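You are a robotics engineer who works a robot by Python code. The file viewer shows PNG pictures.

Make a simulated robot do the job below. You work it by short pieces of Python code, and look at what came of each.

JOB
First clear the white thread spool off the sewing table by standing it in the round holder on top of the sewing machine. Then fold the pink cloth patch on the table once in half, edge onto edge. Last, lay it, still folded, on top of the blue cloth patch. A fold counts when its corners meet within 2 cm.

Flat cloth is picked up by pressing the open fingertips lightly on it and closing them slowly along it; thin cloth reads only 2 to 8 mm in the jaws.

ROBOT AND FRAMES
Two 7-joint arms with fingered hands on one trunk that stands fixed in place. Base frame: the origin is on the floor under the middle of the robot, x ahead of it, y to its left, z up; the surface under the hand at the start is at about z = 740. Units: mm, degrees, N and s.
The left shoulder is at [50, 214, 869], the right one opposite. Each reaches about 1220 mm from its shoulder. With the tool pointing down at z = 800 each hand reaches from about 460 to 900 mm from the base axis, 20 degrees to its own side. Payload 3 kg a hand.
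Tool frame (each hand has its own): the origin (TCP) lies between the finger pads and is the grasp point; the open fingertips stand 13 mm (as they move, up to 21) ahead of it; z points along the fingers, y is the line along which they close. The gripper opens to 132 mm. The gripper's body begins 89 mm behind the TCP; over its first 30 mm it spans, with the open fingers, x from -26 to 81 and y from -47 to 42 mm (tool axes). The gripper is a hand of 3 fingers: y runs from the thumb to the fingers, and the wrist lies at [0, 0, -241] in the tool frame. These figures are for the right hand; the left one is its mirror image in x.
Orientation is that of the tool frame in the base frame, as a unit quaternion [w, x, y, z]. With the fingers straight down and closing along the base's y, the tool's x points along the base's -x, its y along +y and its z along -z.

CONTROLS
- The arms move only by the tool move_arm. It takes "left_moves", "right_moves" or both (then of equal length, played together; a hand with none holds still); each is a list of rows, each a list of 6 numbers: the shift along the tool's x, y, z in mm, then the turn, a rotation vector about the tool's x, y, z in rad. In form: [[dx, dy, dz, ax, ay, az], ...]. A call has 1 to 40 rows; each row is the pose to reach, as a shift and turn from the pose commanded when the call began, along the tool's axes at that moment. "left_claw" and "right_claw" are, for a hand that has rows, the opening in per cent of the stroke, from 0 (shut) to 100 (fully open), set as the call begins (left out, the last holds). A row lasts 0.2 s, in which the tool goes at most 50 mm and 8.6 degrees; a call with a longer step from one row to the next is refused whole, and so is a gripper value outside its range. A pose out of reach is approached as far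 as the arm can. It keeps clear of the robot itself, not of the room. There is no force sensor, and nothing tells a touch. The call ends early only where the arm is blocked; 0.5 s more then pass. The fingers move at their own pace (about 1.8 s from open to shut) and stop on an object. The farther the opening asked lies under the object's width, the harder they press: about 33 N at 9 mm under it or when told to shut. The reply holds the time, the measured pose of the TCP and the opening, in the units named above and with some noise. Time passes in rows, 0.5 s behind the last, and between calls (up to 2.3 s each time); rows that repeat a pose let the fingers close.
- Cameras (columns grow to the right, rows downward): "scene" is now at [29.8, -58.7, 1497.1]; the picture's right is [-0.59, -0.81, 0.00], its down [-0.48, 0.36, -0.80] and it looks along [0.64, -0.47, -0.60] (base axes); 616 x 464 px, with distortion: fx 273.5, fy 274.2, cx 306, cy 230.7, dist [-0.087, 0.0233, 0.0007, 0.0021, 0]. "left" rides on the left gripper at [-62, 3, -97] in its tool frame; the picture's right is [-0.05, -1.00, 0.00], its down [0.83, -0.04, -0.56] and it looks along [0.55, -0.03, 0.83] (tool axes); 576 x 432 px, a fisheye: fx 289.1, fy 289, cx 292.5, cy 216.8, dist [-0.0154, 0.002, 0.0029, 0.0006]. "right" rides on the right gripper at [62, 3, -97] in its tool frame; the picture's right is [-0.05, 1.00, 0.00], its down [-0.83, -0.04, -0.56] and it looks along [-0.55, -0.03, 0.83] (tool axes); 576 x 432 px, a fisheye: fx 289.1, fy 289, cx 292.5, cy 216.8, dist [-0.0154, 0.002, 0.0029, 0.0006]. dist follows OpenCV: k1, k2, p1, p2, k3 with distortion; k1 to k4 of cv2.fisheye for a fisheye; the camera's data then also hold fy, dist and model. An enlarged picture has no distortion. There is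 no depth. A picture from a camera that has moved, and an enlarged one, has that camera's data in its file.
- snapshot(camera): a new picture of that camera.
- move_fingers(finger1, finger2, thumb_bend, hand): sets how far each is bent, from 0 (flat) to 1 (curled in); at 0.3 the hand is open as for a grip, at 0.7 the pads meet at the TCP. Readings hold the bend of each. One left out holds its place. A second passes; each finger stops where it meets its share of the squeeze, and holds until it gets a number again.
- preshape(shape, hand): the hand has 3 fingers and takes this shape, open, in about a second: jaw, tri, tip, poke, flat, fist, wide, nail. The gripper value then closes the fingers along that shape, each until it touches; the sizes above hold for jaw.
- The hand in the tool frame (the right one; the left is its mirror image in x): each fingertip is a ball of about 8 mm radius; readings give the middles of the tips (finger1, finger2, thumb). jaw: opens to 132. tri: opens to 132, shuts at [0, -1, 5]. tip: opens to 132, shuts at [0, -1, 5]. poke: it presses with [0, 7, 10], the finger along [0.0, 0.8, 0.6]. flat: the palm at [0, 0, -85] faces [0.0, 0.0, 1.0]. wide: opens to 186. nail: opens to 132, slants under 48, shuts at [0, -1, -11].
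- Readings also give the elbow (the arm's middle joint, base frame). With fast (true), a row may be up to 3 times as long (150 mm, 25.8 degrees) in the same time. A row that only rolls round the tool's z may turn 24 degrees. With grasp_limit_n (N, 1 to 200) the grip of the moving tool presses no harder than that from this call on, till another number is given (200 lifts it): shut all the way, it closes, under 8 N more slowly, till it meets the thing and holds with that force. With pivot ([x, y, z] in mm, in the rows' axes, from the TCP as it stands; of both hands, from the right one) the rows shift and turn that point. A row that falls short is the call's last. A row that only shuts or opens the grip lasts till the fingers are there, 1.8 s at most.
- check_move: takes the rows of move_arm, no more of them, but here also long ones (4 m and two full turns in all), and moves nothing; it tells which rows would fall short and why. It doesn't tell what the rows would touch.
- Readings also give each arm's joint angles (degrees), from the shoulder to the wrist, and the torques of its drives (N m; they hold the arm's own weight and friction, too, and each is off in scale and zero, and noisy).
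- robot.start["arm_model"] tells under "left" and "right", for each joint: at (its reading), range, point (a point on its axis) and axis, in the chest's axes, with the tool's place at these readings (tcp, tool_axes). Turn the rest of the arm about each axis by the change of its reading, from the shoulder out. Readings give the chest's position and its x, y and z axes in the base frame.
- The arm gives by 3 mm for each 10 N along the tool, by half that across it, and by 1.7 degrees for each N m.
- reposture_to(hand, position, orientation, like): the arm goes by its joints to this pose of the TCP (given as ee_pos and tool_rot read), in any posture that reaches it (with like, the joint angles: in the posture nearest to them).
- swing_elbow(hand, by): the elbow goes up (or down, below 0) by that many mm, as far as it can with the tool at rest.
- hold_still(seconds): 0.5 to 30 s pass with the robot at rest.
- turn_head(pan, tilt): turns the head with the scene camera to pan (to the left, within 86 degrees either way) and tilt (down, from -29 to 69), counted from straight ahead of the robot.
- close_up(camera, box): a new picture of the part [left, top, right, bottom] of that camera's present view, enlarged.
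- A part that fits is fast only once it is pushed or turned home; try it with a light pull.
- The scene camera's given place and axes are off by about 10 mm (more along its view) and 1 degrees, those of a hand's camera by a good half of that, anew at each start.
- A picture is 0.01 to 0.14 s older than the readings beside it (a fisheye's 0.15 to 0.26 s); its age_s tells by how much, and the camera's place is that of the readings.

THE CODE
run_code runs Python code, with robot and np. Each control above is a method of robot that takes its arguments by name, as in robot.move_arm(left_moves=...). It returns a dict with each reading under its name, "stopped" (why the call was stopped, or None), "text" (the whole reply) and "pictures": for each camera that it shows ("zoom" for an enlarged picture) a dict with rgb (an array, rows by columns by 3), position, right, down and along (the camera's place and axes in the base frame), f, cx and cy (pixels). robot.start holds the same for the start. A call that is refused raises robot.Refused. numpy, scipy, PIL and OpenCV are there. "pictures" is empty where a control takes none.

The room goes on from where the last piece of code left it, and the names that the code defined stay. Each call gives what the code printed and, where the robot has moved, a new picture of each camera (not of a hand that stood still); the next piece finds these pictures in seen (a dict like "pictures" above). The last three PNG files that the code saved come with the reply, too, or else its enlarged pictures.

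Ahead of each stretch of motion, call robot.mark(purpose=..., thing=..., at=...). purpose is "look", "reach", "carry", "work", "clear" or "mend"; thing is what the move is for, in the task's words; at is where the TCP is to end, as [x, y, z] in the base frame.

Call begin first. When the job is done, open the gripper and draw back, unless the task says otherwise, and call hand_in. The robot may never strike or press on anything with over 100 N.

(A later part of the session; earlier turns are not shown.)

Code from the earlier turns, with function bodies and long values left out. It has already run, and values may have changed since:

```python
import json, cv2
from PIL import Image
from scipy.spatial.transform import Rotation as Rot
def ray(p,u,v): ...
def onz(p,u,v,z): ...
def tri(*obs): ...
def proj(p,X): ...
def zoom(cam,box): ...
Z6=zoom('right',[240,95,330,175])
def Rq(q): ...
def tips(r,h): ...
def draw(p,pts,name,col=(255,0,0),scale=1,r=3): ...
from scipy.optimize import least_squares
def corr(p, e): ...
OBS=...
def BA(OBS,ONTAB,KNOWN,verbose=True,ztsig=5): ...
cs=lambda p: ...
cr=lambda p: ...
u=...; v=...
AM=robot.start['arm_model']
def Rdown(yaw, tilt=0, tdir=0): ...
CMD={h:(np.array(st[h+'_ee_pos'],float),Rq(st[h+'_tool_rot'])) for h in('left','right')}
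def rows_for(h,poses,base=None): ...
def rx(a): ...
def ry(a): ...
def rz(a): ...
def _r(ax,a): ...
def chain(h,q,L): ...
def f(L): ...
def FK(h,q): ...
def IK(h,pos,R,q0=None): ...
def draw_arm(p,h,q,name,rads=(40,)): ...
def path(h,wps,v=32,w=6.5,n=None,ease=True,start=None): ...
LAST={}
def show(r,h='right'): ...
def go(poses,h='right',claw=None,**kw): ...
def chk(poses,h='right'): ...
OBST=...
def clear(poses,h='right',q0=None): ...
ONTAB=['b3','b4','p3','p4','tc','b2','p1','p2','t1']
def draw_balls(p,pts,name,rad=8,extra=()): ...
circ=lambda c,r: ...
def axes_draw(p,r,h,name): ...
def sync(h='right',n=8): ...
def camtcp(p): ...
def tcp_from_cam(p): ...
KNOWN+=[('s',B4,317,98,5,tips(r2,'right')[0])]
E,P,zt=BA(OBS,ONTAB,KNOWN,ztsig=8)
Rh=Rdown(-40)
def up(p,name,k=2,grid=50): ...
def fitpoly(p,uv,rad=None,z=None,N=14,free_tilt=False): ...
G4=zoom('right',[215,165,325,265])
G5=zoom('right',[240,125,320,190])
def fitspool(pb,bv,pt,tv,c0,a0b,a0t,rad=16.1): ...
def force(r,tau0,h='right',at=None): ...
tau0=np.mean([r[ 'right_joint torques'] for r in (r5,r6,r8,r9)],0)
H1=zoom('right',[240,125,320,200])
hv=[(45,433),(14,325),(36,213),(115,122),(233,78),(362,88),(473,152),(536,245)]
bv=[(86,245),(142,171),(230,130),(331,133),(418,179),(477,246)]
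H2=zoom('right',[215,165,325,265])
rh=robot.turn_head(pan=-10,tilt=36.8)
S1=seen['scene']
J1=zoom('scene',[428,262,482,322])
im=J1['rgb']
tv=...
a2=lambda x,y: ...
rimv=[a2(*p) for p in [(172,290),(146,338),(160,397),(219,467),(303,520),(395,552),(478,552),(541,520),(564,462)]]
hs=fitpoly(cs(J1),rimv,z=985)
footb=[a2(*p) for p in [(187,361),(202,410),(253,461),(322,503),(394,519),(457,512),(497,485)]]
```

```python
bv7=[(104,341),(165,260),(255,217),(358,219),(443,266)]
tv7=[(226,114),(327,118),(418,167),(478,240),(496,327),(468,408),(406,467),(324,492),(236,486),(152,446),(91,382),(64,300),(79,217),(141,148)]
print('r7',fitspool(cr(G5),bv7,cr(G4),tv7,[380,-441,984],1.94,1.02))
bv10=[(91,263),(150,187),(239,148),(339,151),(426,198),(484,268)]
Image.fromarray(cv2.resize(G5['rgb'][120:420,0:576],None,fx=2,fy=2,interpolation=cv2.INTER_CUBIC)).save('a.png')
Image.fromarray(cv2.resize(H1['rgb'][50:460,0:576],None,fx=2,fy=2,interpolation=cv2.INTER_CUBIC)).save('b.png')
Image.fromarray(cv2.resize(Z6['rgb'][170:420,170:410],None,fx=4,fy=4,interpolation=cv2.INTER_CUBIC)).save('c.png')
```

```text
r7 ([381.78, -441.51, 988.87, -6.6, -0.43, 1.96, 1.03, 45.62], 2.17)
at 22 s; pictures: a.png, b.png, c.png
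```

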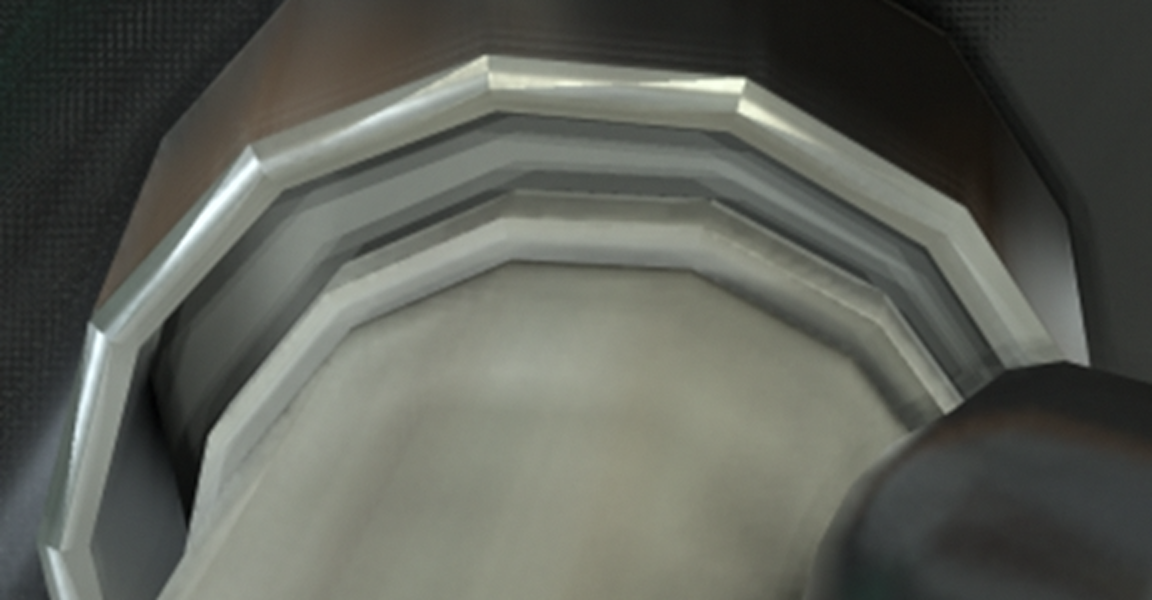

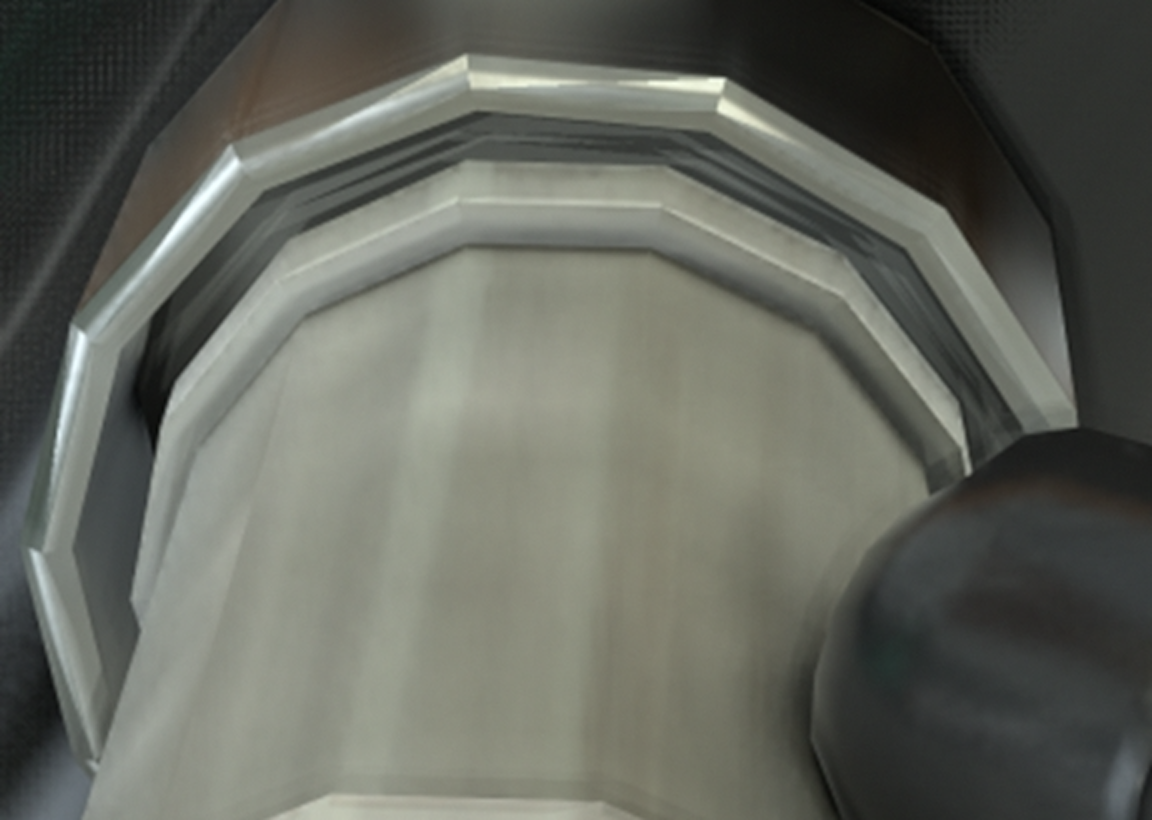

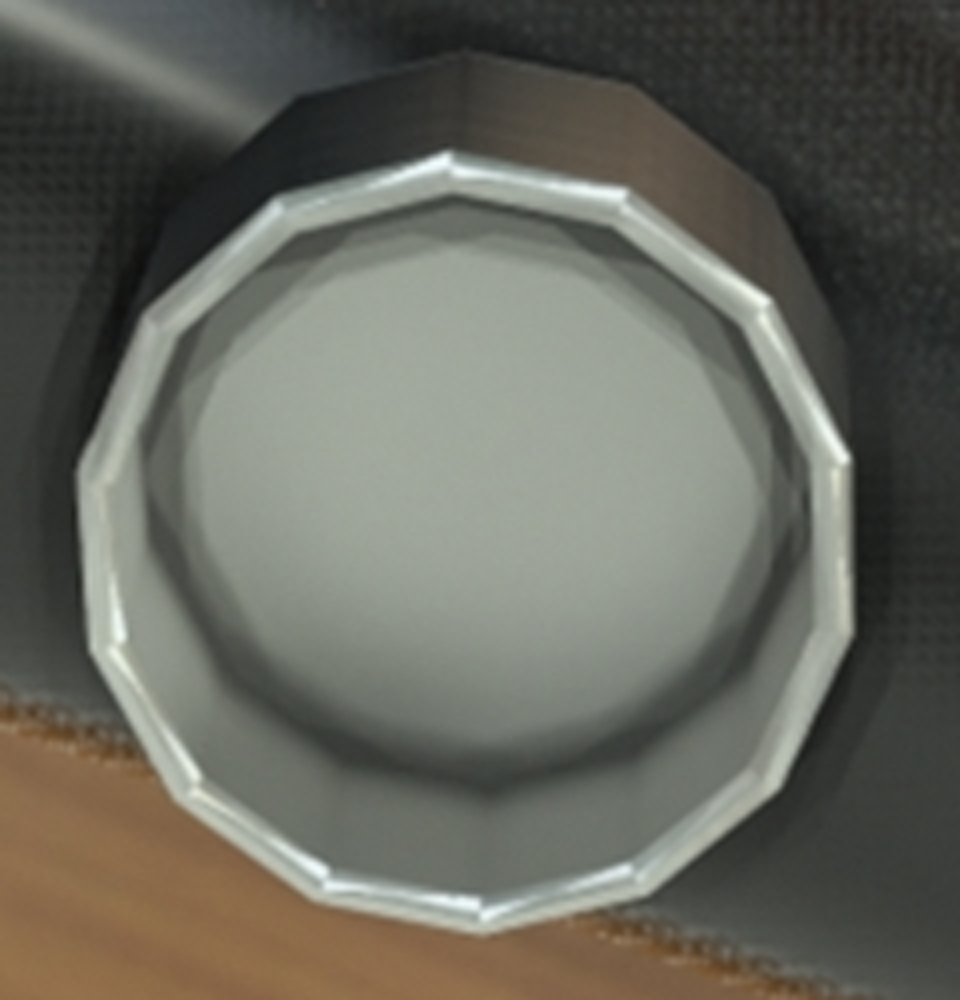

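```python
p0=CMD['right'][0].copy()
robot.mark(purpose='mend',thing='white thread spool',at=(p0+[-1.1,-1.6,-1.5]).tolist())
r13=go([(p0+np.array(d),Rh) for d in ([-0.5,-0.7,1.0],[-1.0,-1.4,1.8],[-1.4,-2.0,2.3],[-1.3,-1.9,0.5],[-1.1,-1.6,-1.5])])
print(force(r13,tau0,at=[0,0,40])[0])
H1=zoom('right',[240,125,320,200]); print(tcp_from_cam(H1)[0]); J1=zoom('scene',[432,275,472,315])
```

```text
t 23.7 stopped None pos [378.5, -441.0, 1020.8] cmd [ 377.6 -441.5 1019. ] rot err [0.36, 0.04, 0.16]
 width 24.4 tips [[11.8, 17.4, 4.1], [-12.3, 17.3, 4.8], [0.2, -20.9, 4.3]] bend [0.64, 0.65, 0.62]
 tips base [[399.4, -443.1, 1016.7], [383.9, -461.5, 1015.9], [362.6, -427.4, 1016.6]]
 q [40.1, 0.6, -7.0, 27.8, 15.4, 22.6, -5.7] tau [-0.3, -8.87, 0.84, -1.54, -0.32, 1.02, 0.03]
[ 1.3 -0.2  0.2]
[ 377.6 -441.1 1019.5]
at 24 s; pictures: scene, right, 094_zoom.png, 095_zoom.png
```

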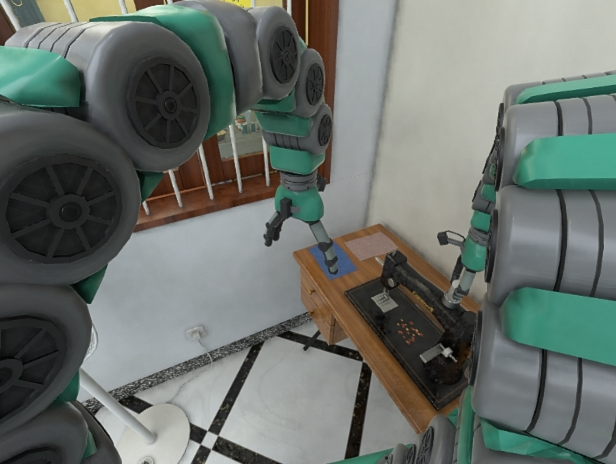

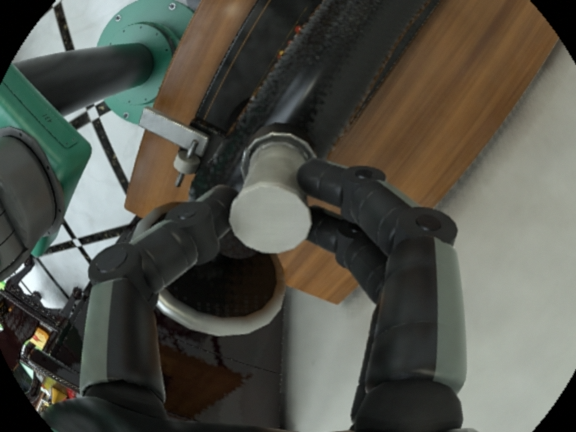

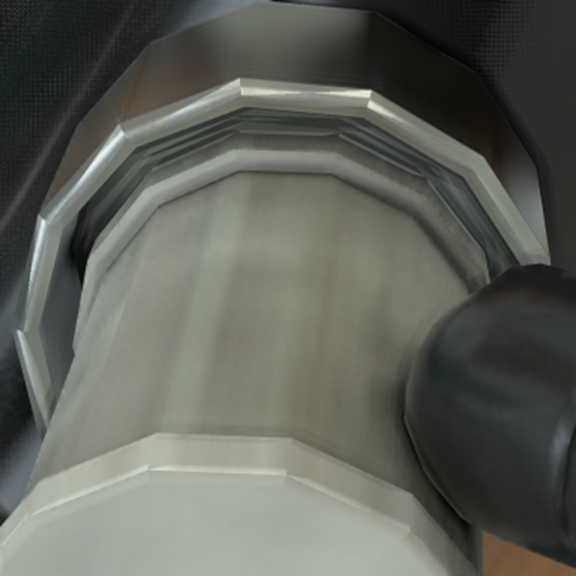

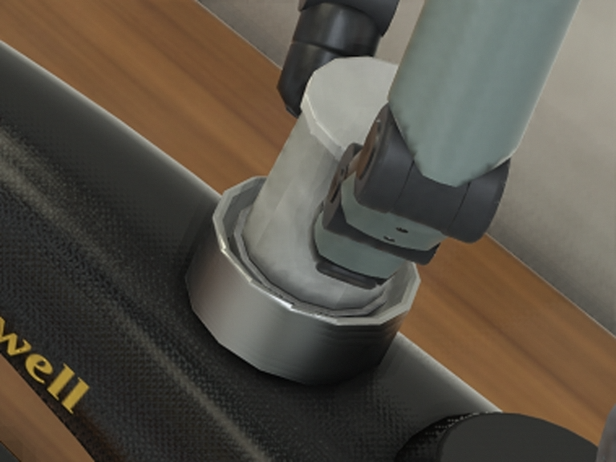

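```python
p0=CMD['right'][0].copy()
robot.mark(purpose='carry',thing='white thread spool',at=(p0+[0.3,0.2,-11.5]).tolist())
r14=go([(p0+np.array([0.3,0.2,z]),Rh) for z in (-2.5,-5.5,-8.5,-10.5,-11.5)])
print(force(r14,tau0,at=[0,0,40])[0])
H2=zoom('right',[215,120,335,265]); print(tcp_from_cam(H2)[0]); J1=zoom('scene',[432,275,472,315])
```

```text
t 24.7 stopped None pos [378.4, -440.7, 1009.9] cmd [ 377.9 -441.3 1007.5] rot err [0.26, -0.01, 0.16]
 width 24.1 tips [[11.7, 18.8, 4.4], [-12.3, 17.3, 4.8], [0.2, -20.9, 4.3]] bend [0.64, 0.65, 0.62]
 tips base [[400.3, -443.7, 1005.5], [383.8, -461.2, 1005.0], [362.5, -427.1, 1005.7]]
 q [39.6, 0.7, -7.0, 28.2, 15.5, 21.9, -5.7] tau [-0.31, -4.73, 0.35, 5.05, -0.62, 1.92, 0.01]
[2.3 0.1 4.2]
[ 378.7 -440.6 1009.7]
at 25 s; pictures: scene, right, 098_zoom.png, 099_zoom.png
```

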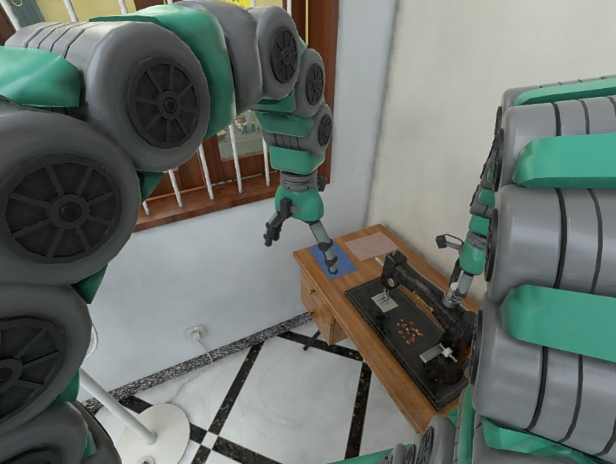

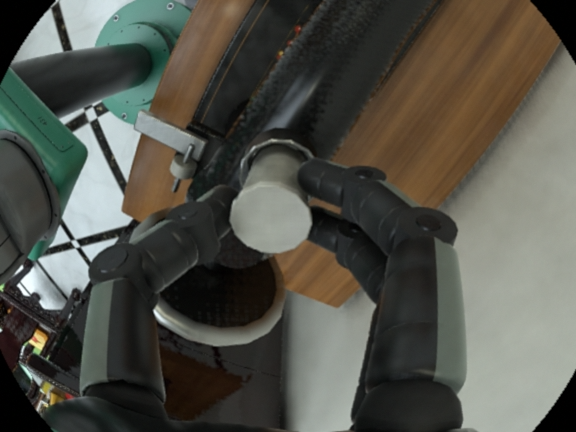

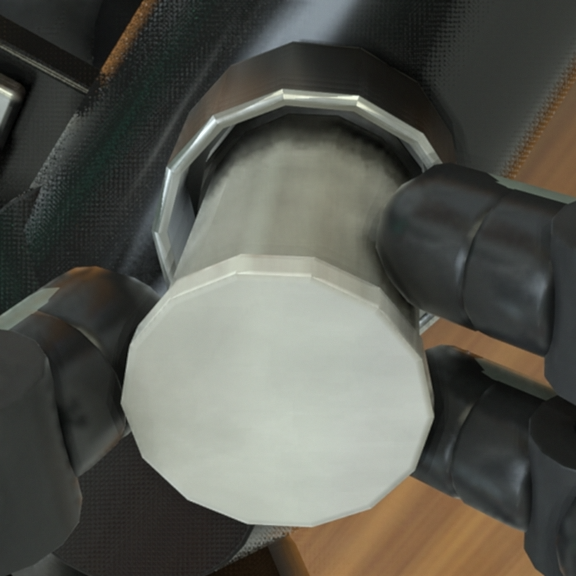

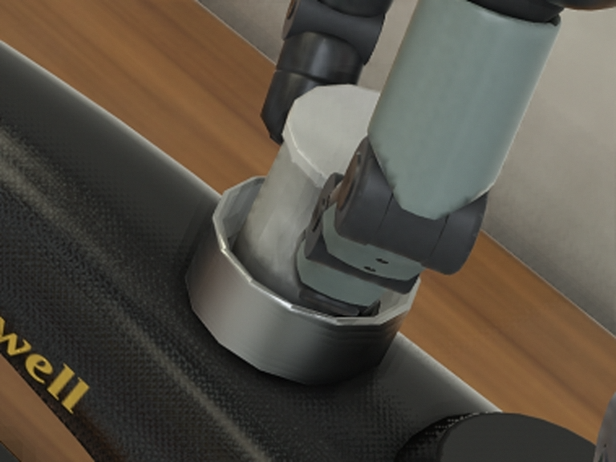

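```python
def IKq3(h,pos,R,q0,q3):
    m=AM[h]; lo,hi=np.array(m['range']).T; q0=np.array(q0,float)
    def f(q):
        p,Rr,_=FK(h,q); return np.r_[p-pos,Rot.from_matrix(Rr@R.T).as_rotvec()*300,(q-q0)*0.002,(q[2]-q3)*0.05]
    s=least_squares(f,np.clip(q0,lo+.1,hi-.1),bounds=(lo,hi))
    return s.x,np.linalg.norm(s.fun[:3])
def clr(pos,R,q3s=(0,-8,-16)):
    out=[]
    for q3 in q3s:
        q,e=IKq3('right',np.array(pos,float),R,[15,22,q3,10,0,22,55],q3); pts=FK('right',q)[2]
        dense=np.concatenate([np.linspace(pts[i],pts[i+1],5) for i in range(5,len(pts)-1)])
        d=np.linalg.norm(dense[:,None]-OBST[None],axis=2).min(); dw=((dense-[1020,-556,0])@np.array([-0.276,0.961,0])).min()
        out.append(f"q3 {q[2]:.0f} q4 {q[3]:.0f} e {e:.1f} mach {d:.0f} wall {dw:.0f}")
    return ' | '.join(out)
YAW=-74.7
for tl in (3,5,8,12): print('near',tl,clr([856,-372,752],Rdown(YAW,tl,YAW+90)))
for tl,td in ((20,15),(25,15),(30,15),(20,-20),(25,-20),(30,-20),(25,-5),(30,-5)): print('far',tl,td,clr([899,-530,757],Rdown(YAW,tl,td)))
for tl,td in ((10,15),(15,15),(20,15),(15,-20)): print('mid',tl,td,clr([878,-455,755],Rdown(YAW,tl,td)))
```

```text
near 3 q3 -0 q4 -2 e 0.0 mach 93 wall 222 | q3 -6 q4 -6 e 0.0 mach 60 wall 222 | q3 -6 q4 -6 e 0.0 mach 60 wall 222
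near 5 q3 0 q4 1 e 0.0 mach 113 wall 222 | q3 -8 q4 -1 e 0.0 mach 92 wall 222 | q3 -12 q4 -6 e 0.0 mach 48 wall 222
near 8 q3 0 q4 4 e 0.0 mach 130 wall 222 | q3 -8 q4 3 e 0.0 mach 117 wall 222 | q3 -16 q4 -2 e 0.0 mach 78 wall 222
near 12 q3 0 q4 7 e 0.0 mach 141 wall 223 | q3 -8 q4 6 e 0.0 mach 133 wall 223 | q3 -16 q4 3 e 0.0 mach 112 wall 223
far 20 15 q3 1 q4 -5 e 8.5 mach 50 wall 68 | q3 1 q4 -5 e 8.5 mach 50 wall 68 | q3 1 q4 -5 e 8.5 mach 50 wall 68
far 25 15 q3 0 q4 -2 e 0.0 mach 69 wall 60 | q3 -4 q4 -5 e 0.0 mach 44 wall 60 | q3 -4 q4 -5 e 0.0 mach 44 wall 60
far 30 15 q3 0 q4 3 e 0.0 mach 115 wall 60 | q3 -8 q4 2 e 0.0 mach 101 wall 60 | q3 -15 q4 -5 e 0.0 mach 29 wall 60
far 20 -20 q3 0 q4 -1 e 0.0 mach 73 wall 95 | q3 -7 q4 -5 e 0.0 mach 50 wall 95 | q3 -7 q4 -5 e 0.0 mach 49 wall 95
far 25 -20 q3 0 q4 5 e 0.0 mach 110 wall 103 | q3 -8 q4 4 e 0.0 mach 108 wall 103 | q3 -16 q4 -0 e 0.0 mach 88 wall 103
far 30 -20 q3 0 q4 8 e 0.0 mach 118 wall 112 | q3 -8 q4 8 e 0.0 mach 117 wall 112 | q3 -16 q4 5 e 0.0 mach 109 wall 112
far 25 -5 q3 0 q4 4 e 0.0 mach 114 wall 86 | q3 -8 q4 3 e 0.0 mach 113 wall 86 | q3 -16 q4 -3 e 0.0 mach 62 wall 86
far 30 -5 q3 0 q4 8 e 0.0 mach 127 wall 91 | q3 -8 q4 7 e 0.0 mach 128 wall 91 | q3 -16 q4 4 e 0.0 mach 116 wall 91
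mid 10 15 q3 0 q4 -6 e 4.4 mach 45 wall 141 | q3 0 q4 -6 e 4.4 mach 45 wall 141 | q3 0 q4 -6 e 4.4 mach 45 wall 141
mid 15 15 q3 0 q4 1 e 0.0 mach 96 wall 137 | q3 -8 q4 -1 e 0.0 mach 89 wall 137 | q3 -12 q4 -6 e 0.0 mach 50 wall 137
mid 20 15 q3 0 q4 5 e 0.0 mach 122 wall 137 | q3 -8 q4 4 e 0.0 mach 120 wall 137 | q3 -16 q4 1 e 0.0 mach 103 wall 137
mid 15 -20 q3 0 q4 4 e 0.0 mach 115 wall 164 | q3 -8 q4 3 e 0.0 mach 106 wall 164 | q3 -16 q4 -2 e 0.0 mach 71 wall 164
at 25 s; pictures: none, as the robot has not moved
```

```python
p0=CMD['right'][0].copy()
robot.mark(purpose='clear',thing='white thread spool',at=(p0+[2,0,60]).tolist())
r15=go([CMD['right']],claw=33)
if r15['right_grip_width']>36:
    r16=go(path('right',[(p0+[2,0,60],Rh)],v=22))
K1=zoom('right',[215,100,345,220]); J2=zoom('scene',[425,262,480,317])
```

```text
t 25.9 stopped None pos [376.9, -440.5, 1008.7] cmd [ 377.9 -441.3 1007.5] rot err [0.26, -0.01, 0.16]
 width 43.7 tips [[12.4, 30.0, 4.7], [-12.2, 28.9, 5.0], [0.1, -30.7, 3.4]] bend [0.57, 0.57, 0.57]
 tips base [[407.9, -450.2, 1004.0], [391.3, -468.4, 1003.6], [353.4, -420.7, 1005.4]]
 q [39.6, 0.8, -7.0, 28.3, 15.5, 21.8, -5.8] tau [-0.54, -10.49, 1.36, -3.18, 0.02, -0.06, 0.01]
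t 27.1 stopped None pos [380.6, -441.3, 1065.6] cmd [ 379.9 -441.3 1067.5] rot err [0.1, 0.05, 0.16]
 width 43.3 tips [[12.4, 30.0, 4.7], [-12.2, 28.9, 5.0], [0.1, -30.7, 3.4]] bend [0.57, 0.57, 0.57]
 tips base [[411.6, -451.0, 1060.9], [395.0, -469.2, 1060.5], [357.1, -421.5, 1062.3]]
 q [42.1, 0.1, -7.9, 25.8, 16.4, 25.7, -5.9] tau [0.04, -9.85, 2.43, -3.59, -0.09, -0.12, 0.07]
at 27 s; pictures: scene, right, 103_zoom.png, 104_zoom.png
```

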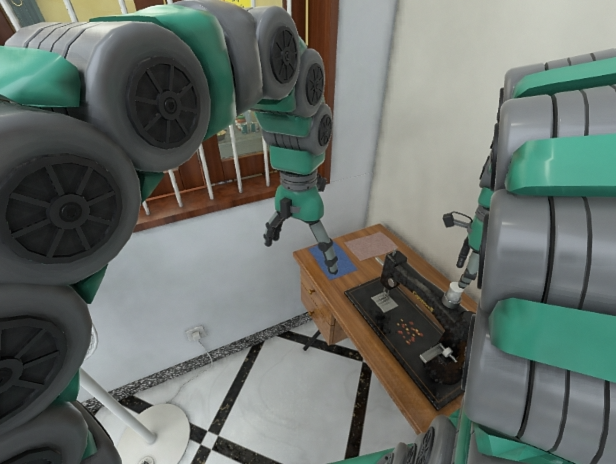

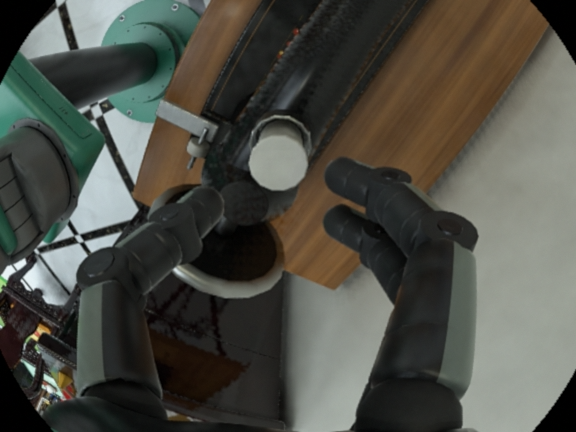

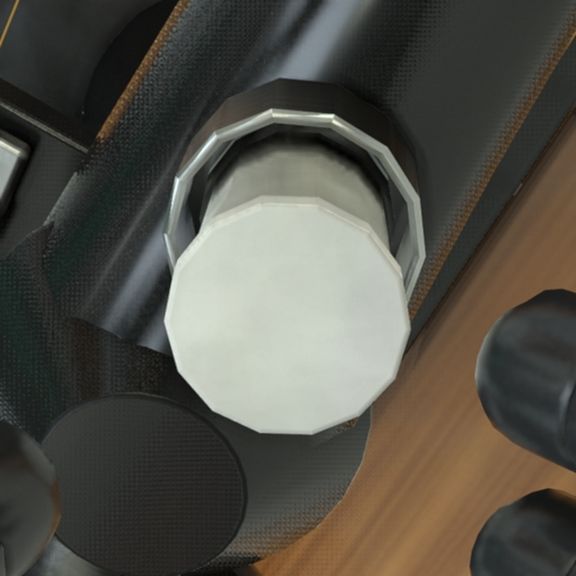

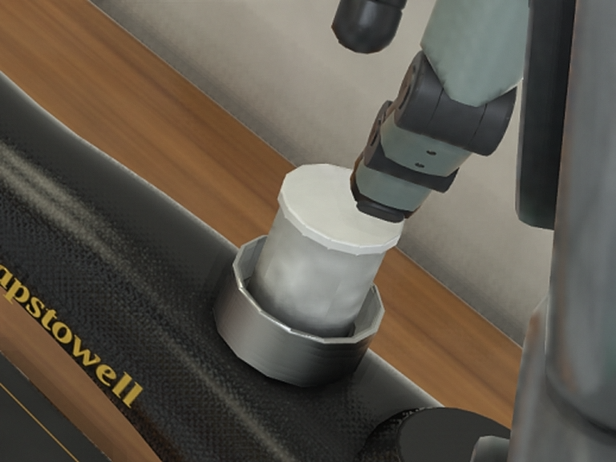

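```python
tvk=[(267,202),(319,204),(367,228),(400,271),(411,324),(397,376),(362,416),(312,435),(259,433),(212,410),(178,371),(165,320),(174,271),(200,230)]
def fittop(p,tv,c0):
    tv=np.array(tv,float)
    def mk(x):
        a=x[5]-np.arange(len(tv))*2*np.pi/14
        return Rot.from_rotvec(np.radians([x[3],x[4],0])).apply(np.stack([16.1*np.cos(a),16.1*np.sin(a),0*a],1))+x[:3]
    s=least_squares(lambda x:(proj(p,mk(x))-tv).ravel(),[*c0,0,0,1.02]); return s.x.round(1),np.sqrt(2*s.cost/tv.size)
print(fittop(cr(K1),tvk[:-1],[380,-441,1018]))
print(fitpoly(cr(K1),[(164,233),(175,178),(215,132),(273,109),(335,114),(388,147),(421,198),(426,256)],rad=20.4))
M1=zoom('scene',[290,215,410,295]); M2=zoom('scene',[338,222,408,272])
pk=[P[k] for k in('p1','p2','p3','p4','p1')]; bl=[P[k] for k in('b1','b2','b3','b4','b1')]
draw_balls(cs(M1),[],'a.png',extra=[pk,bl]); Image.fromarray(M2['rgb']).save('b.png')
```

```text
(array([ 382.4, -440.4, 1022.1,   -1.1,    7.5,    1. ]), np.float64(1.729291389937684))
([381.29, -440.5, 990.16, 2.32], 0.62)
at 27 s; pictures: a.png, b.png
```

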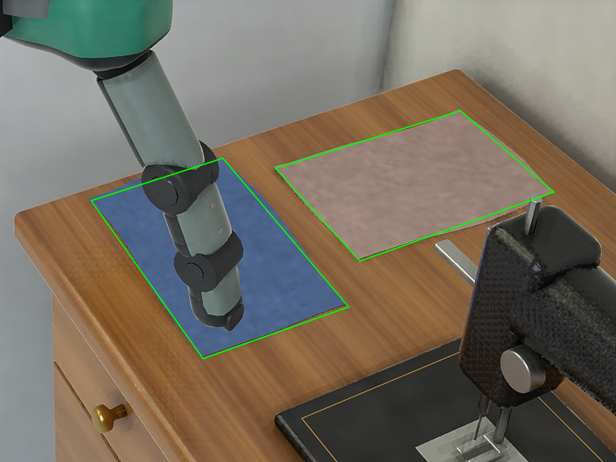

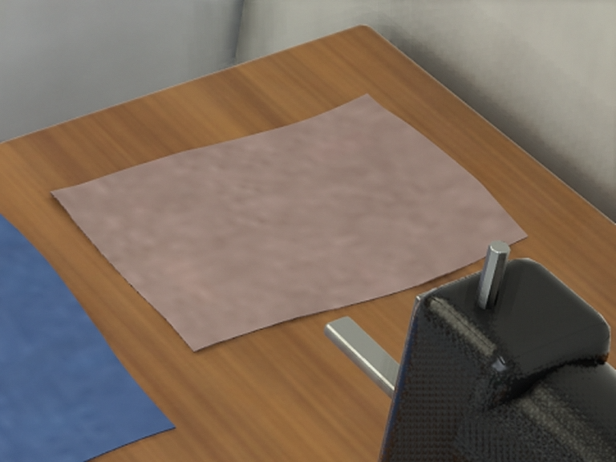

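```python
fd=np.array([np.cos(np.radians(YAW)),np.sin(np.radians(YAW)),0]); sd_=np.array([-fd[1],fd[0],0])
Rp=Rdown(YAW,8,YAW+90)
g=np.array([852,-357.5,0])+fd*26
pa=path('right',[([450,-428,1092],Rdown(-48,2,0)),([640,-392,1085],Rdown(-63,7,0)),([800,-375,965],Rdown(-72,12,5)),(g+[-4,0,835],Rdown(YAW,11,YAW+90))],v=44)
print(len(pa)); clear(pa)
print([clr(p,R) for p,R in pa[-3:]])
t=robot.check_move(right_moves=rows_for('right',pa))['text']; print(t)
if t.startswith('every'):
    robot.mark(purpose='reach',thing='pink cloth patch',at=[float(g[0]),float(g[1]),752])
    r17=go(pa,claw=22)
    N1=zoom('right',[130,40,520,360]); N2=zoom('scene',[320,190,430,290])
```

```text
19
[ 384. -441. 1069.] q [34.8  0.4 -0.6 25.7  1.3 25.3  5.4] ikerr 0.0 arm-axis→machine 286 hand→machine 84 axis→wall 289
[ 395. -438. 1075.] q [33.3  0.7 -0.1 25.1  0.4 25.6  8.5] ikerr 0.0 arm-axis→machine 292 hand→machine 90 axis→wall 289
[ 418. -434. 1085.] q [31.5  1.3 -0.1 24.   0.7 26.3 13. ] ikerr 0.0 arm-axis→machine 301 hand→machine 100 axis→wall 287
[ 451. -428. 1092.] q [28.9  2.4 -0.1 22.7  1.2 26.8 19. ] ikerr 0.0 arm-axis→machine 308 hand→machine 106 axis→wall 285
[ 491. -420. 1092.] q [26.1  3.8 -0.1 21.3  1.6 27.  25.5] ikerr 0.0 arm-axis→machine 301 hand→machine 105 axis→wall 282
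[ 534. -411. 1091.] q [23.4  5.3 -0.1 19.7  1.8 27.2 31.8] ikerr 0.0 arm-axis→machine 289 hand→machine 87 axis→wall 280
[ 576. -403. 1089.] q [21.   6.9 -0.1 17.9  2.  27.5 37.5] ikerr 0.0 arm-axis→machine 283 hand→machine 80 axis→wall 277
[ 616. -395. 1087.] q [19.   8.5 -0.1 16.   2.1 28.  42.4] ikerr 0.0 arm-axis→machine 281 hand→machine 75 axis→wall 274
[ 654. -390. 1083.] q [17.6 10.2 -0.  14.1  2.4 28.6 46.3] ikerr 0.0 arm-axis→machine 282 hand→machine 85 axis→wall 269
[ 692. -385. 1068.] q [16.4 11.9 -0.  12.6  2.8 28.5 49.8] ikerr 0.0 arm-axis→machine 277 hand→machine 104 axis→wall 264
[ 729. -381. 1042.] q [15.4 13.7 -0.  11.5  3.4 27.8 52.7] ikerr 0.0 arm-axis→machine 267 hand→machine 125 axis→wall 258
[ 762. -377. 1011.] q [14.7 15.4 -0.  10.5  3.8 27.  55.1] ikerr 0.0 arm-axis→machine 257 hand→machine 129 axis→wall 253
[ 790. -375.  978.] q [14.  17.2 -0.   9.5  4.  26.4 57.1] ikerr 0.0 arm-axis→machine 250 hand→machine 132 axis→wall 247
[ 812. -375.  946.] q [13.6 18.8 -0.   8.4  3.9 26.2 58.6] ikerr 0.0 arm-axis→machine 244 hand→machine 142 axis→wall 241
[ 831. -377.  910.] q [13.5 20.7  0.   7.1  4.2 26.2 59.6] ikerr 0.0 arm-axis→machine 240 hand→machine 153 axis→wall 233
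[ 844. -379.  876.] q [13.6 22.3  0.   6.   4.7 26.2 60. ] ikerr 0.0 arm-axis→machine 225 hand→machine 160 axis→wall 225
[ 851. -381.  852.] q [13.9 23.5  0.   5.2  5.1 26.3 60.1] ikerr 0.0 arm-axis→machine 202 hand→machine 159 axis→wall 219
[ 854. -382.  840.] q [14.  24.   0.   4.8  5.4 26.3 60.1] ikerr 0.0 arm-axis→machine 191 hand→machine 159 axis→wall 217
[ 855. -383.  835.] q [14.  24.2  0.   4.7  5.5 26.3 60.1] ikerr 0.0 arm-axis→machine 186 hand→machine 160 axis→wall 215
['q3 0 q4 5 e 0.0 mach 202 wall 217 | q3 -8 q4 4 e 0.0 mach 194 wall 217 | q3 -16 q4 1 e 0.0 mach 166 wall 217', 'q3 0 q4 5 e 0.0 mach 190 wall 214 | q3 -8 q4 4 e 0.0 mach 182 wall 214 | q3 -16 q4 -0 e 0.0 mach 151 wall 214', 'q3 0 q4 5 e 0.0 mach 186 wall 213 | q3 -8 q4 4 e 0.0 mach 177 wall 213 | q3 -16 q4 -0 e 0.0 mach 146 wall 213']
every row is in reach
right fingertips at the last pose, as now bent (base frame): [[875.0, -408.0, 833.0], [852.0, -413.0, 828.0], [848.0, -352.0, 831.0]]
t 31.4 stopped None pos [854.9, -381.3, 833.9] cmd [ 854.9 -382.6  835. ] rot err [-0.22, 0.09, 0.03]
 width 28.2 tips [[12.4, 22.1, 6.4], [-11.9, 21.9, 4.8], [0.4, -24.4, 3.9]] bend [0.61, 0.61, 0.61]
 tips base [[873.7, -399.1, 830.0], [850.3, -405.3, 827.0], [849.5, -357.5, 830.1]]
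 q [36.8, 26.5, -15.2, 0.3, 9.2, 29.1, 68.8] tau [0.02, -21.77, 1.5, -6.21, 0.17, -0.05, 0.01]
at 31 s; pictures: scene, right, 110_zoom.png, 111_zoom.png
```

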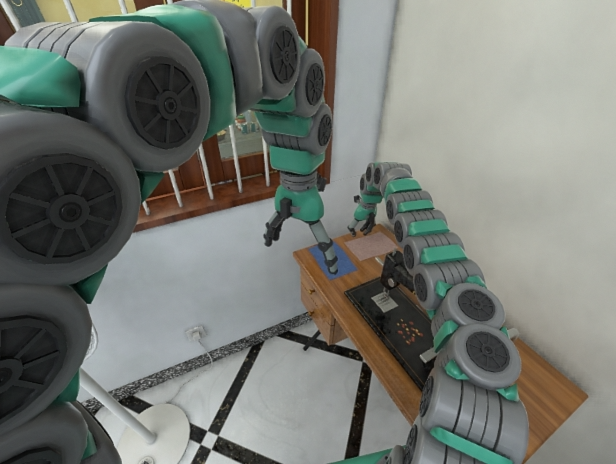

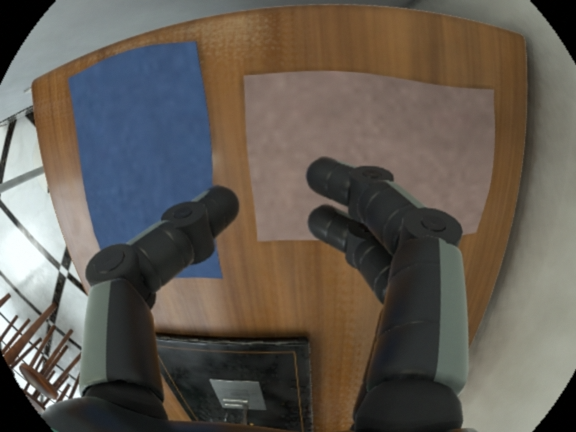

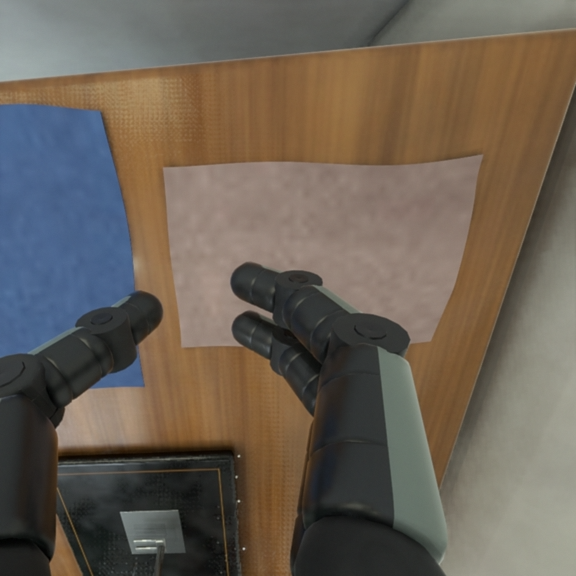

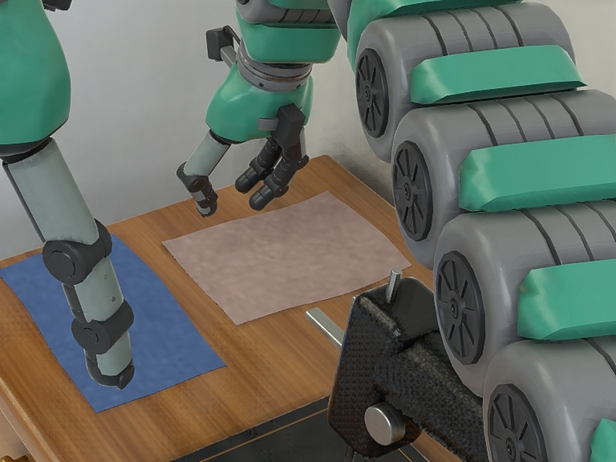

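```python
OBST=np.vstack([OBST,[[380,-441,1020],[322,-458,977],[250,-478,990]]])
q=r17['right_joint angles']; pts=FK('right',q)[2]
print(pts.round(0)); print('elbow',r17['right_elbow'])
print([round(float(np.linalg.norm(pts-o,axis=1).min())) for o in OBST[[4,9,20,-3,-2,-1]]])
for q3 in (0,-5,-10,-15):
    qq,e=IKq3('right',np.array([855,-383,835.]),CMD['right'][1],q,q3); print(q3,qq,FK('right',qq)[2][8:10].round(0).tolist())
for tl in (8,11): print(tl,clr(g+[0,0,752],Rdown(YAW,tl,YAW+90),(0,-8,-12,-15,-18)))
OBS['p1']+=[('r',N1,163,167,1.2)]; OBS['p2']+=[('r',N1,483,154,1.2)]; OBS['p3']+=[('r',N1,432,341,1.2)]; OBS['p4']+=[('r',N1,182,347,1.2)]
OBS['b1']+=[('r',N1,102,111,1.2)]; OBS['b2']+=[('r',N1,144,386,1.2)]
OBS['p1']+=[('s',M2,51,192,1.5)]; OBS['p2']+=[('s',M2,367,94,1.5)]; OBS['p3']+=[('s',M2,528,237,1.5)]; OBS['p4']+=[('s',M2,194,351,1.5)]
E,P,zt=BA(OBS,ONTAB,KNOWN,ztsig=5)
```

```text
[[  50. -214.  869.]
 [  50. -214.  954.]
 [  77. -234. 1022.]
 [ 125. -270. 1067.]
 [ 185. -315. 1081.]
 [ 254. -342. 1094.]
 [ 329. -350. 1106.]
 [ 403. -358. 1118.]
 [ 478. -365. 1129.]
 [ 552. -373. 1140.]
 [ 627. -381. 1150.]
 [ 691. -388. 1159.]
 [ 762. -393. 1132.]
 [ 810. -394. 1073.]
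 [ 822. -391. 1015.]]
elbow [555.5, -372.0, 1139.4]
[172, 175, 152, 131, 169, 172]
0 [14.2 24.3 -0.1  4.7  5.5 26.3 60.1] [[490.0, -324.0, 1167.0], [563.0, -343.0, 1172.0]]
-5 [21.5 24.4 -5.1  4.2  8.  26.5 62.4] [[487.0, -336.0, 1164.0], [561.0, -351.0, 1169.0]]
-10 [ 29.   25.1 -10.    3.    9.6  27.4  65.1] [[483.0, -349.0, 1152.0], [557.0, -361.0, 1159.0]]
-15 [ 36.6  26.6 -15.    0.3   9.2  29.2  68.6] [[478.0, -366.0, 1128.0], [553.0, -374.0, 1138.0]]
8 q3 0 q4 3 e 0.0 mach 121 wall 211 | q3 -8 q4 2 e 0.0 mach 107 wall 211 | q3 -12 q4 -0 e 0.0 mach 91 wall 211 | q3 -15 q4 -3 e 0.0 mach 67 wall 211 | q3 -16 q4 -6 e 0.0 mach 41 wall 211
11 q3 0 q4 5 e 0.0 mach 132 wall 212 | q3 -8 q4 4 e 0.0 mach 123 wall 212 | q3 -12 q4 3 e 0.0 mach 113 wall 212 | q3 -15 q4 2 e 0.0 mach 102 wall 212 | q3 -18 q4 -1 e 0.0 mach 83 wall 212
cost 29.1 zt 737.5 +- 1.9
s [6.3, 5.7, -19.01, -0.24, -0.12, 0.12] [1.64, 1.45, 1.32, 0.12, 0.1, 0.08]
r [8.6, 0.62, -1.84, -0.12, -0.28, -0.69] [0.97, 1.15, 1.54, 0.11, 0.1, 0.14]
l [-0.0, -0.0, 0.0, -0.0, 0.0, 0.0] [4.0, 4.0, 6.0, 0.4, 0.4, 0.4]
holder [ 380.5 -440.8  985.8] [0.9 1.1 2.2] [[-0.7, 0.0], [-0.4, 0.1]]
spooltop [ 676.6 -319.   787.1] [0.7 0.8 2. ] [[-2.3, 1.6], [0.7, -0.4], [0.3, 1.3]]
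b3 [ 708.1 -226.6  738.3] [1.1 0.8 2. ] [[-0.1, 0.5], [0.5, -0.9], [-0.5, 0.3], [1.4, -1.2], [2.3, -0.7]]
b4 [ 897.4 -176.8  738.7] [1.8 1.2 2.4] [[-0.3, 0.1], [0.1, -0.7], [0.5, 0.5]]
p3 [ 838.1 -563.9  738.6] [1. 1. 2.] [[0.4, -0.4], [-1.4, -1.1], [-1.1, -0.5], [0.3, -1.6]]
p4 [ 787.4 -374.2  738.8] [0.9 0.8 1.9] [[-1.3, -0.1], [-0.7, -1.0], [-0.3, 1.6], [-0.3, -0.5], [0.5, 0.3]]
knob [ 322.1 -459.1  974.4] [1.2 1.6 2.6] [[0.9, -0.1], [1.2, -0.3]]
tc [ 888.8 -114.1  738.2] [3.  1.8 2.4] [[1.8, -0.3], [-0.1, 0.4], [-2.9, -6.9]]
pin [ 570.  -374.5  987.3] [2.7 1.2 3. ] [[-1.0, -0.7], [-1.0, -0.4]]
plate1 [ 592.4 -346.7  748.8] [0.8 0.7 1.9] [[-0.5, 1.1], [1.0, -0.6], [0.5, 1.2]]
plate2 [ 526.7 -367.6  749.4] [2.1 1.2 4. ] [[-1.3, -0.4], [-1.2, -0.2]]
lever [ 644.3 -361.9  887.4] [1.3 1.3 2.3] [[-1.2, 2.2], [0.5, -2.0], [2.3, 4.0]]
wind [ 293.6 -405.2  894.5] [1.4 1.8 3.9] [[-0.5, 0.0], [-0.4, 0.1]]
b2 [ 741.7 -349.2  737.4] [0.7 0.7 1.9] [[-0.6, -1.9], [-0.8, 0.1], [-0.0, -0.3]]
p1 [ 910.2 -340.4  739.3] [0.9 0.9 2. ] [[-0.0, 0.6], [-0.2, 0.8], [1.8, -0.2], [0.7, -0.0], [-0.3, 1.4]]
p2 [ 961.2 -530.   738.7] [1.1 1.1 2.2] [[-0.3, -0.2], [0.1, 1.4], [-0.3, -0.3], [0.3, 0.4]]
t1 [1021.6 -553.2  738.2] [2.8 2.5 2.4] [[-1.2, -0.2], [-0.7, 1.9]]
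gold [ 630.  -278.4  749.9] [0.8 0.7 1.7] [[-0.0, 0.5], [0.7, 0.7], [-0.5, 2.8], [0.7, -9.5], [0.6, -0.7]]
b1 [ 931.2 -299.7  738.7] [1.1 1.2 2.5] [[1.9, 0.6], [-0.1, 0.2], [-0.4, -0.3]]
spool2 [ 676.2 -263.3  787.7] [0.9 0.7 1.8] [[0.5, -0.2], [0.0, -0.4]]
gold2 [ 676.1 -427.5  753.7] [0.7 1.6 2.3] [[-1.0, 0.1], [0.8, -0.0]]
plate3 [ 611.9 -400.1  755. ] [0.9 1.4 2.3] [[0.8, 0.2], [-0.6, -0.2]]
[[1.1, 3.6], [3.7, -0.3], [0.0, -1.4], [0.7, 1.0], [0.9, -1.4], [-3.1, -4.7]]
at 31 s; pictures: none, as the robot has not moved
```

```python
robot.mark(purpose='reach',thing='pink cloth patch',at=[float(g[0]),float(g[1]),752])
r18=robot.swing_elbow(hand='right',by=31); LAST['r']=r18; show(r18); print(r18['right_elbow'])
O0=np.array([852,-357.5,0])
def topview(p,z,name=None,u0=-190,u1=250,v0=-130,v1=130,k=2.2,marks=(),lines=()):
    # u along fold direction (right in image), v along sd_ (up in image)
    U,V=np.meshgrid(np.arange(u0,u1,1/k),np.arange(v1,v0,-1/k))
    X=O0+U[...,None]*fd+V[...,None]*sd_+[0,0,z]
    uv=proj(p,X.reshape(-1,3)).reshape(U.shape+(2,)).astype(np.float32)
    im=cv2.remap(np.ascontiguousarray(p['rgb']),uv[...,0],uv[...,1],cv2.INTER_CUBIC)
    tp=lambda u,v:(int(round((u-u0)*k)),int(round((v1-v)*k)))
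    for u in range(int(np.ceil(u0/20))*20,u1,20):
        cv2.line(im,tp(u,v1),tp(u,v1-4),(255,255,0),1); cv2.putText(im,str(u),(tp(u,v1)[0]-10,22),0,0.33,(255,255,0),1)
        for v in range(int(np.ceil(v0/20))*20,v1,20): cv2.circle(im,tp(u,v),1,(255,255,0),-1)
    for v in range(int(np.ceil(v0/20))*20,v1,20): cv2.putText(im,str(v),(2,tp(u0,v)[1]+4),0,0.33,(255,255,0),1)
    for X in marks: cv2.circle(im,tp((X-O0)@fd,(X-O0)@sd_),4,(255,0,0),1)
    if name: Image.fromarray(im).save(name)
    return im
uvz=lambda X:np.array([(np.array(X)-O0)@fd,(np.array(X)-O0)@sd_,X[2]])
W=lambda u,v,z:O0+u*fd+v*sd_+[0,0,z]
for k in('p1','p2','p3','p4','b1','b2','b3','b4','t1'): print(k,uvz(P[k]))
N3=zoom('right',[220,50,400,260])
topview(cr(N1),738.7,'a.png',marks=[P[k] for k in('p1','p2','p3','p4')]); topview(cs(M2),738.7,'b.png',u0=-40,u1=240,v0=-100,v1=100,k=3)
Image.fromarray(np.clip((N3['rgb'].astype(float)-[150,125,120])*4+128,0,255).astype(np.uint8)).save('c.png')
```

```text
t 32.4 stopped None pos [855.0, -381.7, 834.1] cmd [ 854.9 -382.6  835. ] rot err [-0.09, -0.02, 0.06]
 width 28.2 tips [[12.4, 22.1, 6.4], [-11.9, 21.9, 4.8], [0.4, -24.4, 3.9]] bend [0.61, 0.61, 0.61]
 tips base [[873.8, -399.5, 830.2], [850.4, -405.7, 827.2], [849.6, -357.9, 830.3]]
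 q [27.5, 24.8, -9.2, 3.5, 9.5, 27.0, 64.5] tau [-0.36, -23.06, 1.56, -4.27, 0.09, -0.23, 0.0]
[558.4, -357.0, 1162.8]
p1 [ -1.2  60.7 739.3]
p2 [195.2  59.8 738.7]
p3 [195.4 -67.9 738.6]
p4 [ -1.  -66.7 738.8]
b1 [-34.9  91.7 738.7]
b2 [ -37.1 -104.3  737.4]
b3 [-164.2 -104.3  738.3]
b4 [-162.3   91.5  738.7]
t1 [233.5 112.  738.2]
at 32 s; pictures: scene, a.png, b.png, c.png
```

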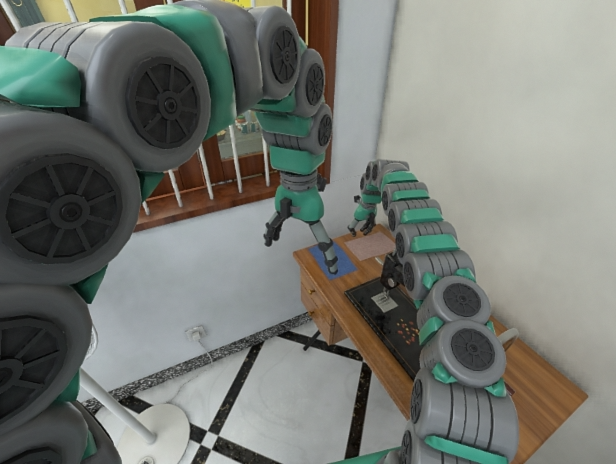

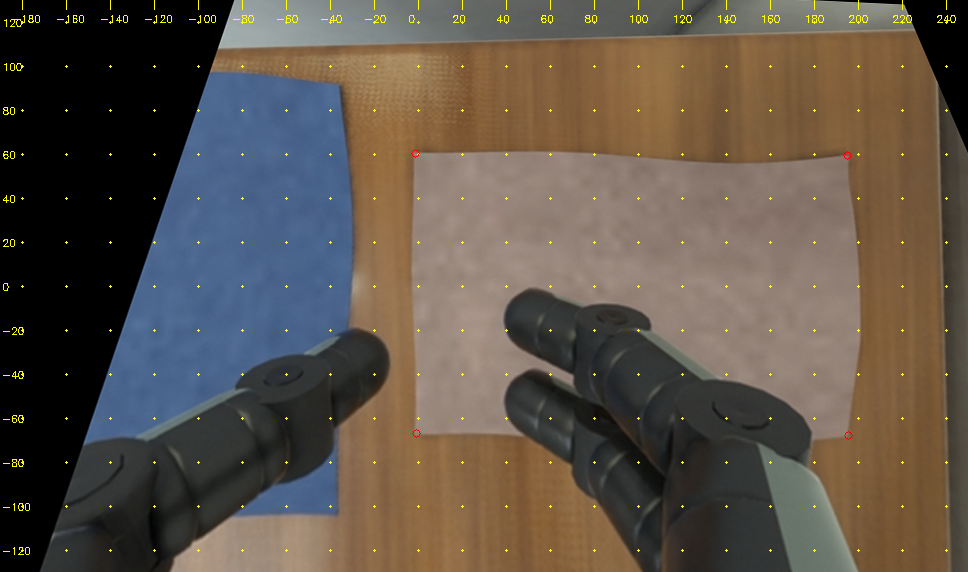

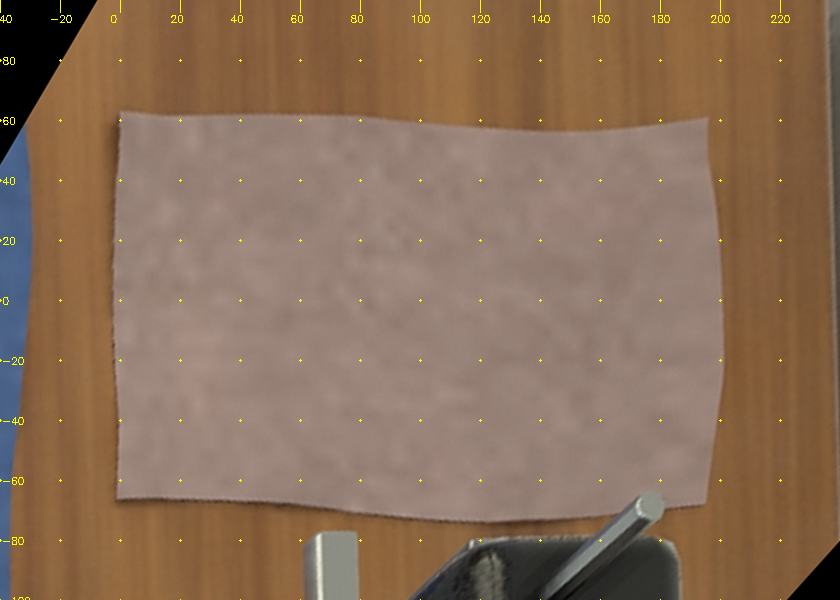

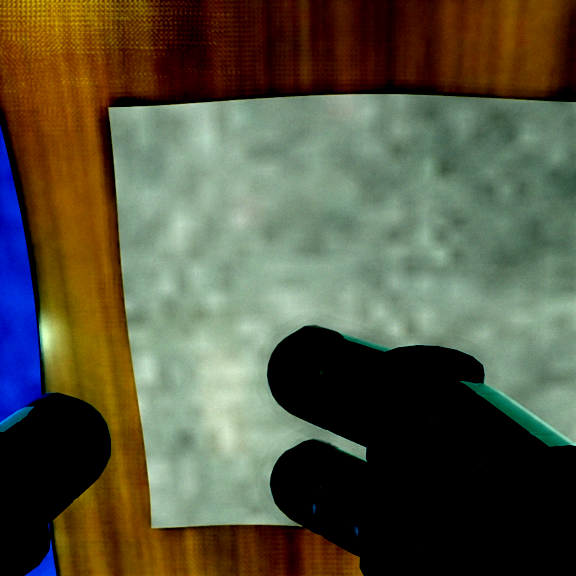

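```python
Rp=Rdown(YAW,9,YAW+90)@rx(-2.8)
ft=np.array([[12,22,5.6],[-12,22,5],[0,-24.4,3.9]]); print(ft@Rp.T)
gp=W(28,-3.5,758)
robot.mark(purpose='reach',thing='pink cloth patch',at=W(28,-3.5,752).tolist())
r19=go(path('right',[(gp,Rp)],v=20))
tauA=np.array(r19['right_joint torques'])
r20=go([(gp-[0,0,3],Rp),(gp-[0,0,5.5],Rp)])
print('force',force(r20,tauA,at=[0,0,12]))
print([uvz(t) for t in tips(r20,'right')])
Q1=zoom('right',[170,100,400,300]); Q2=zoom('scene',[335,222,395,272])
```

```text
[[ 18.  -18.1  -2.6]
 [ -5.  -24.4  -5.7]
 [ -5.6  23.5  -5. ]]
t 34.1 stopped None pos [857.6, -383.6, 759.1] cmd [ 856.  -385.4  758. ] rot err [0.2, -0.09, 0.16]
 width 28.2 tips [[12.4, 22.1, 6.4], [-11.9, 21.9, 4.8], [0.4, -24.4, 3.9]] bend [0.61, 0.61, 0.61]
 tips base [[876.2, -401.7, 755.8], [852.7, -407.9, 753.5], [852.3, -360.0, 754.2]]
 q [26.2, 26.5, -9.3, 4.0, 4.6, 24.8, 66.3] tau [-0.24, -21.88, 1.36, -6.56, 0.04, 0.23, 0.08]
t 34.7 stopped None pos [856.8, -384.7, 755.6] cmd [ 856.  -385.4  752.5] rot err [0.32, -0.07, 0.05]
 width 29.1 tips [[12.4, 22.1, 6.4], [-11.9, 21.9, 4.8], [0.4, -24.4, 3.9]] bend [0.61, 0.61, 0.61]
 tips base [[875.3, -402.8, 752.2], [851.9, -408.9, 749.9], [851.6, -361.0, 750.8]]
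 q [26.3, 26.6, -9.3, 4.0, 4.6, 24.7, 66.2] tau [-0.48, -9.16, 1.17, 4.39, -0.19, 0.13, -0.03]
force (array([-2.1,  0.7,  7.2]), array([ 0.5,  2. ,  0.2, -2.4,  0. ,  0.1,  0.1]))
[array([ 49.9,  10.6, 752.2]), array([ 49.6, -13.7, 749.9]), array([  3.3,  -1.4, 750.8])]
at 35 s; pictures: scene, right, 118_zoom.png, 119_zoom.png
```

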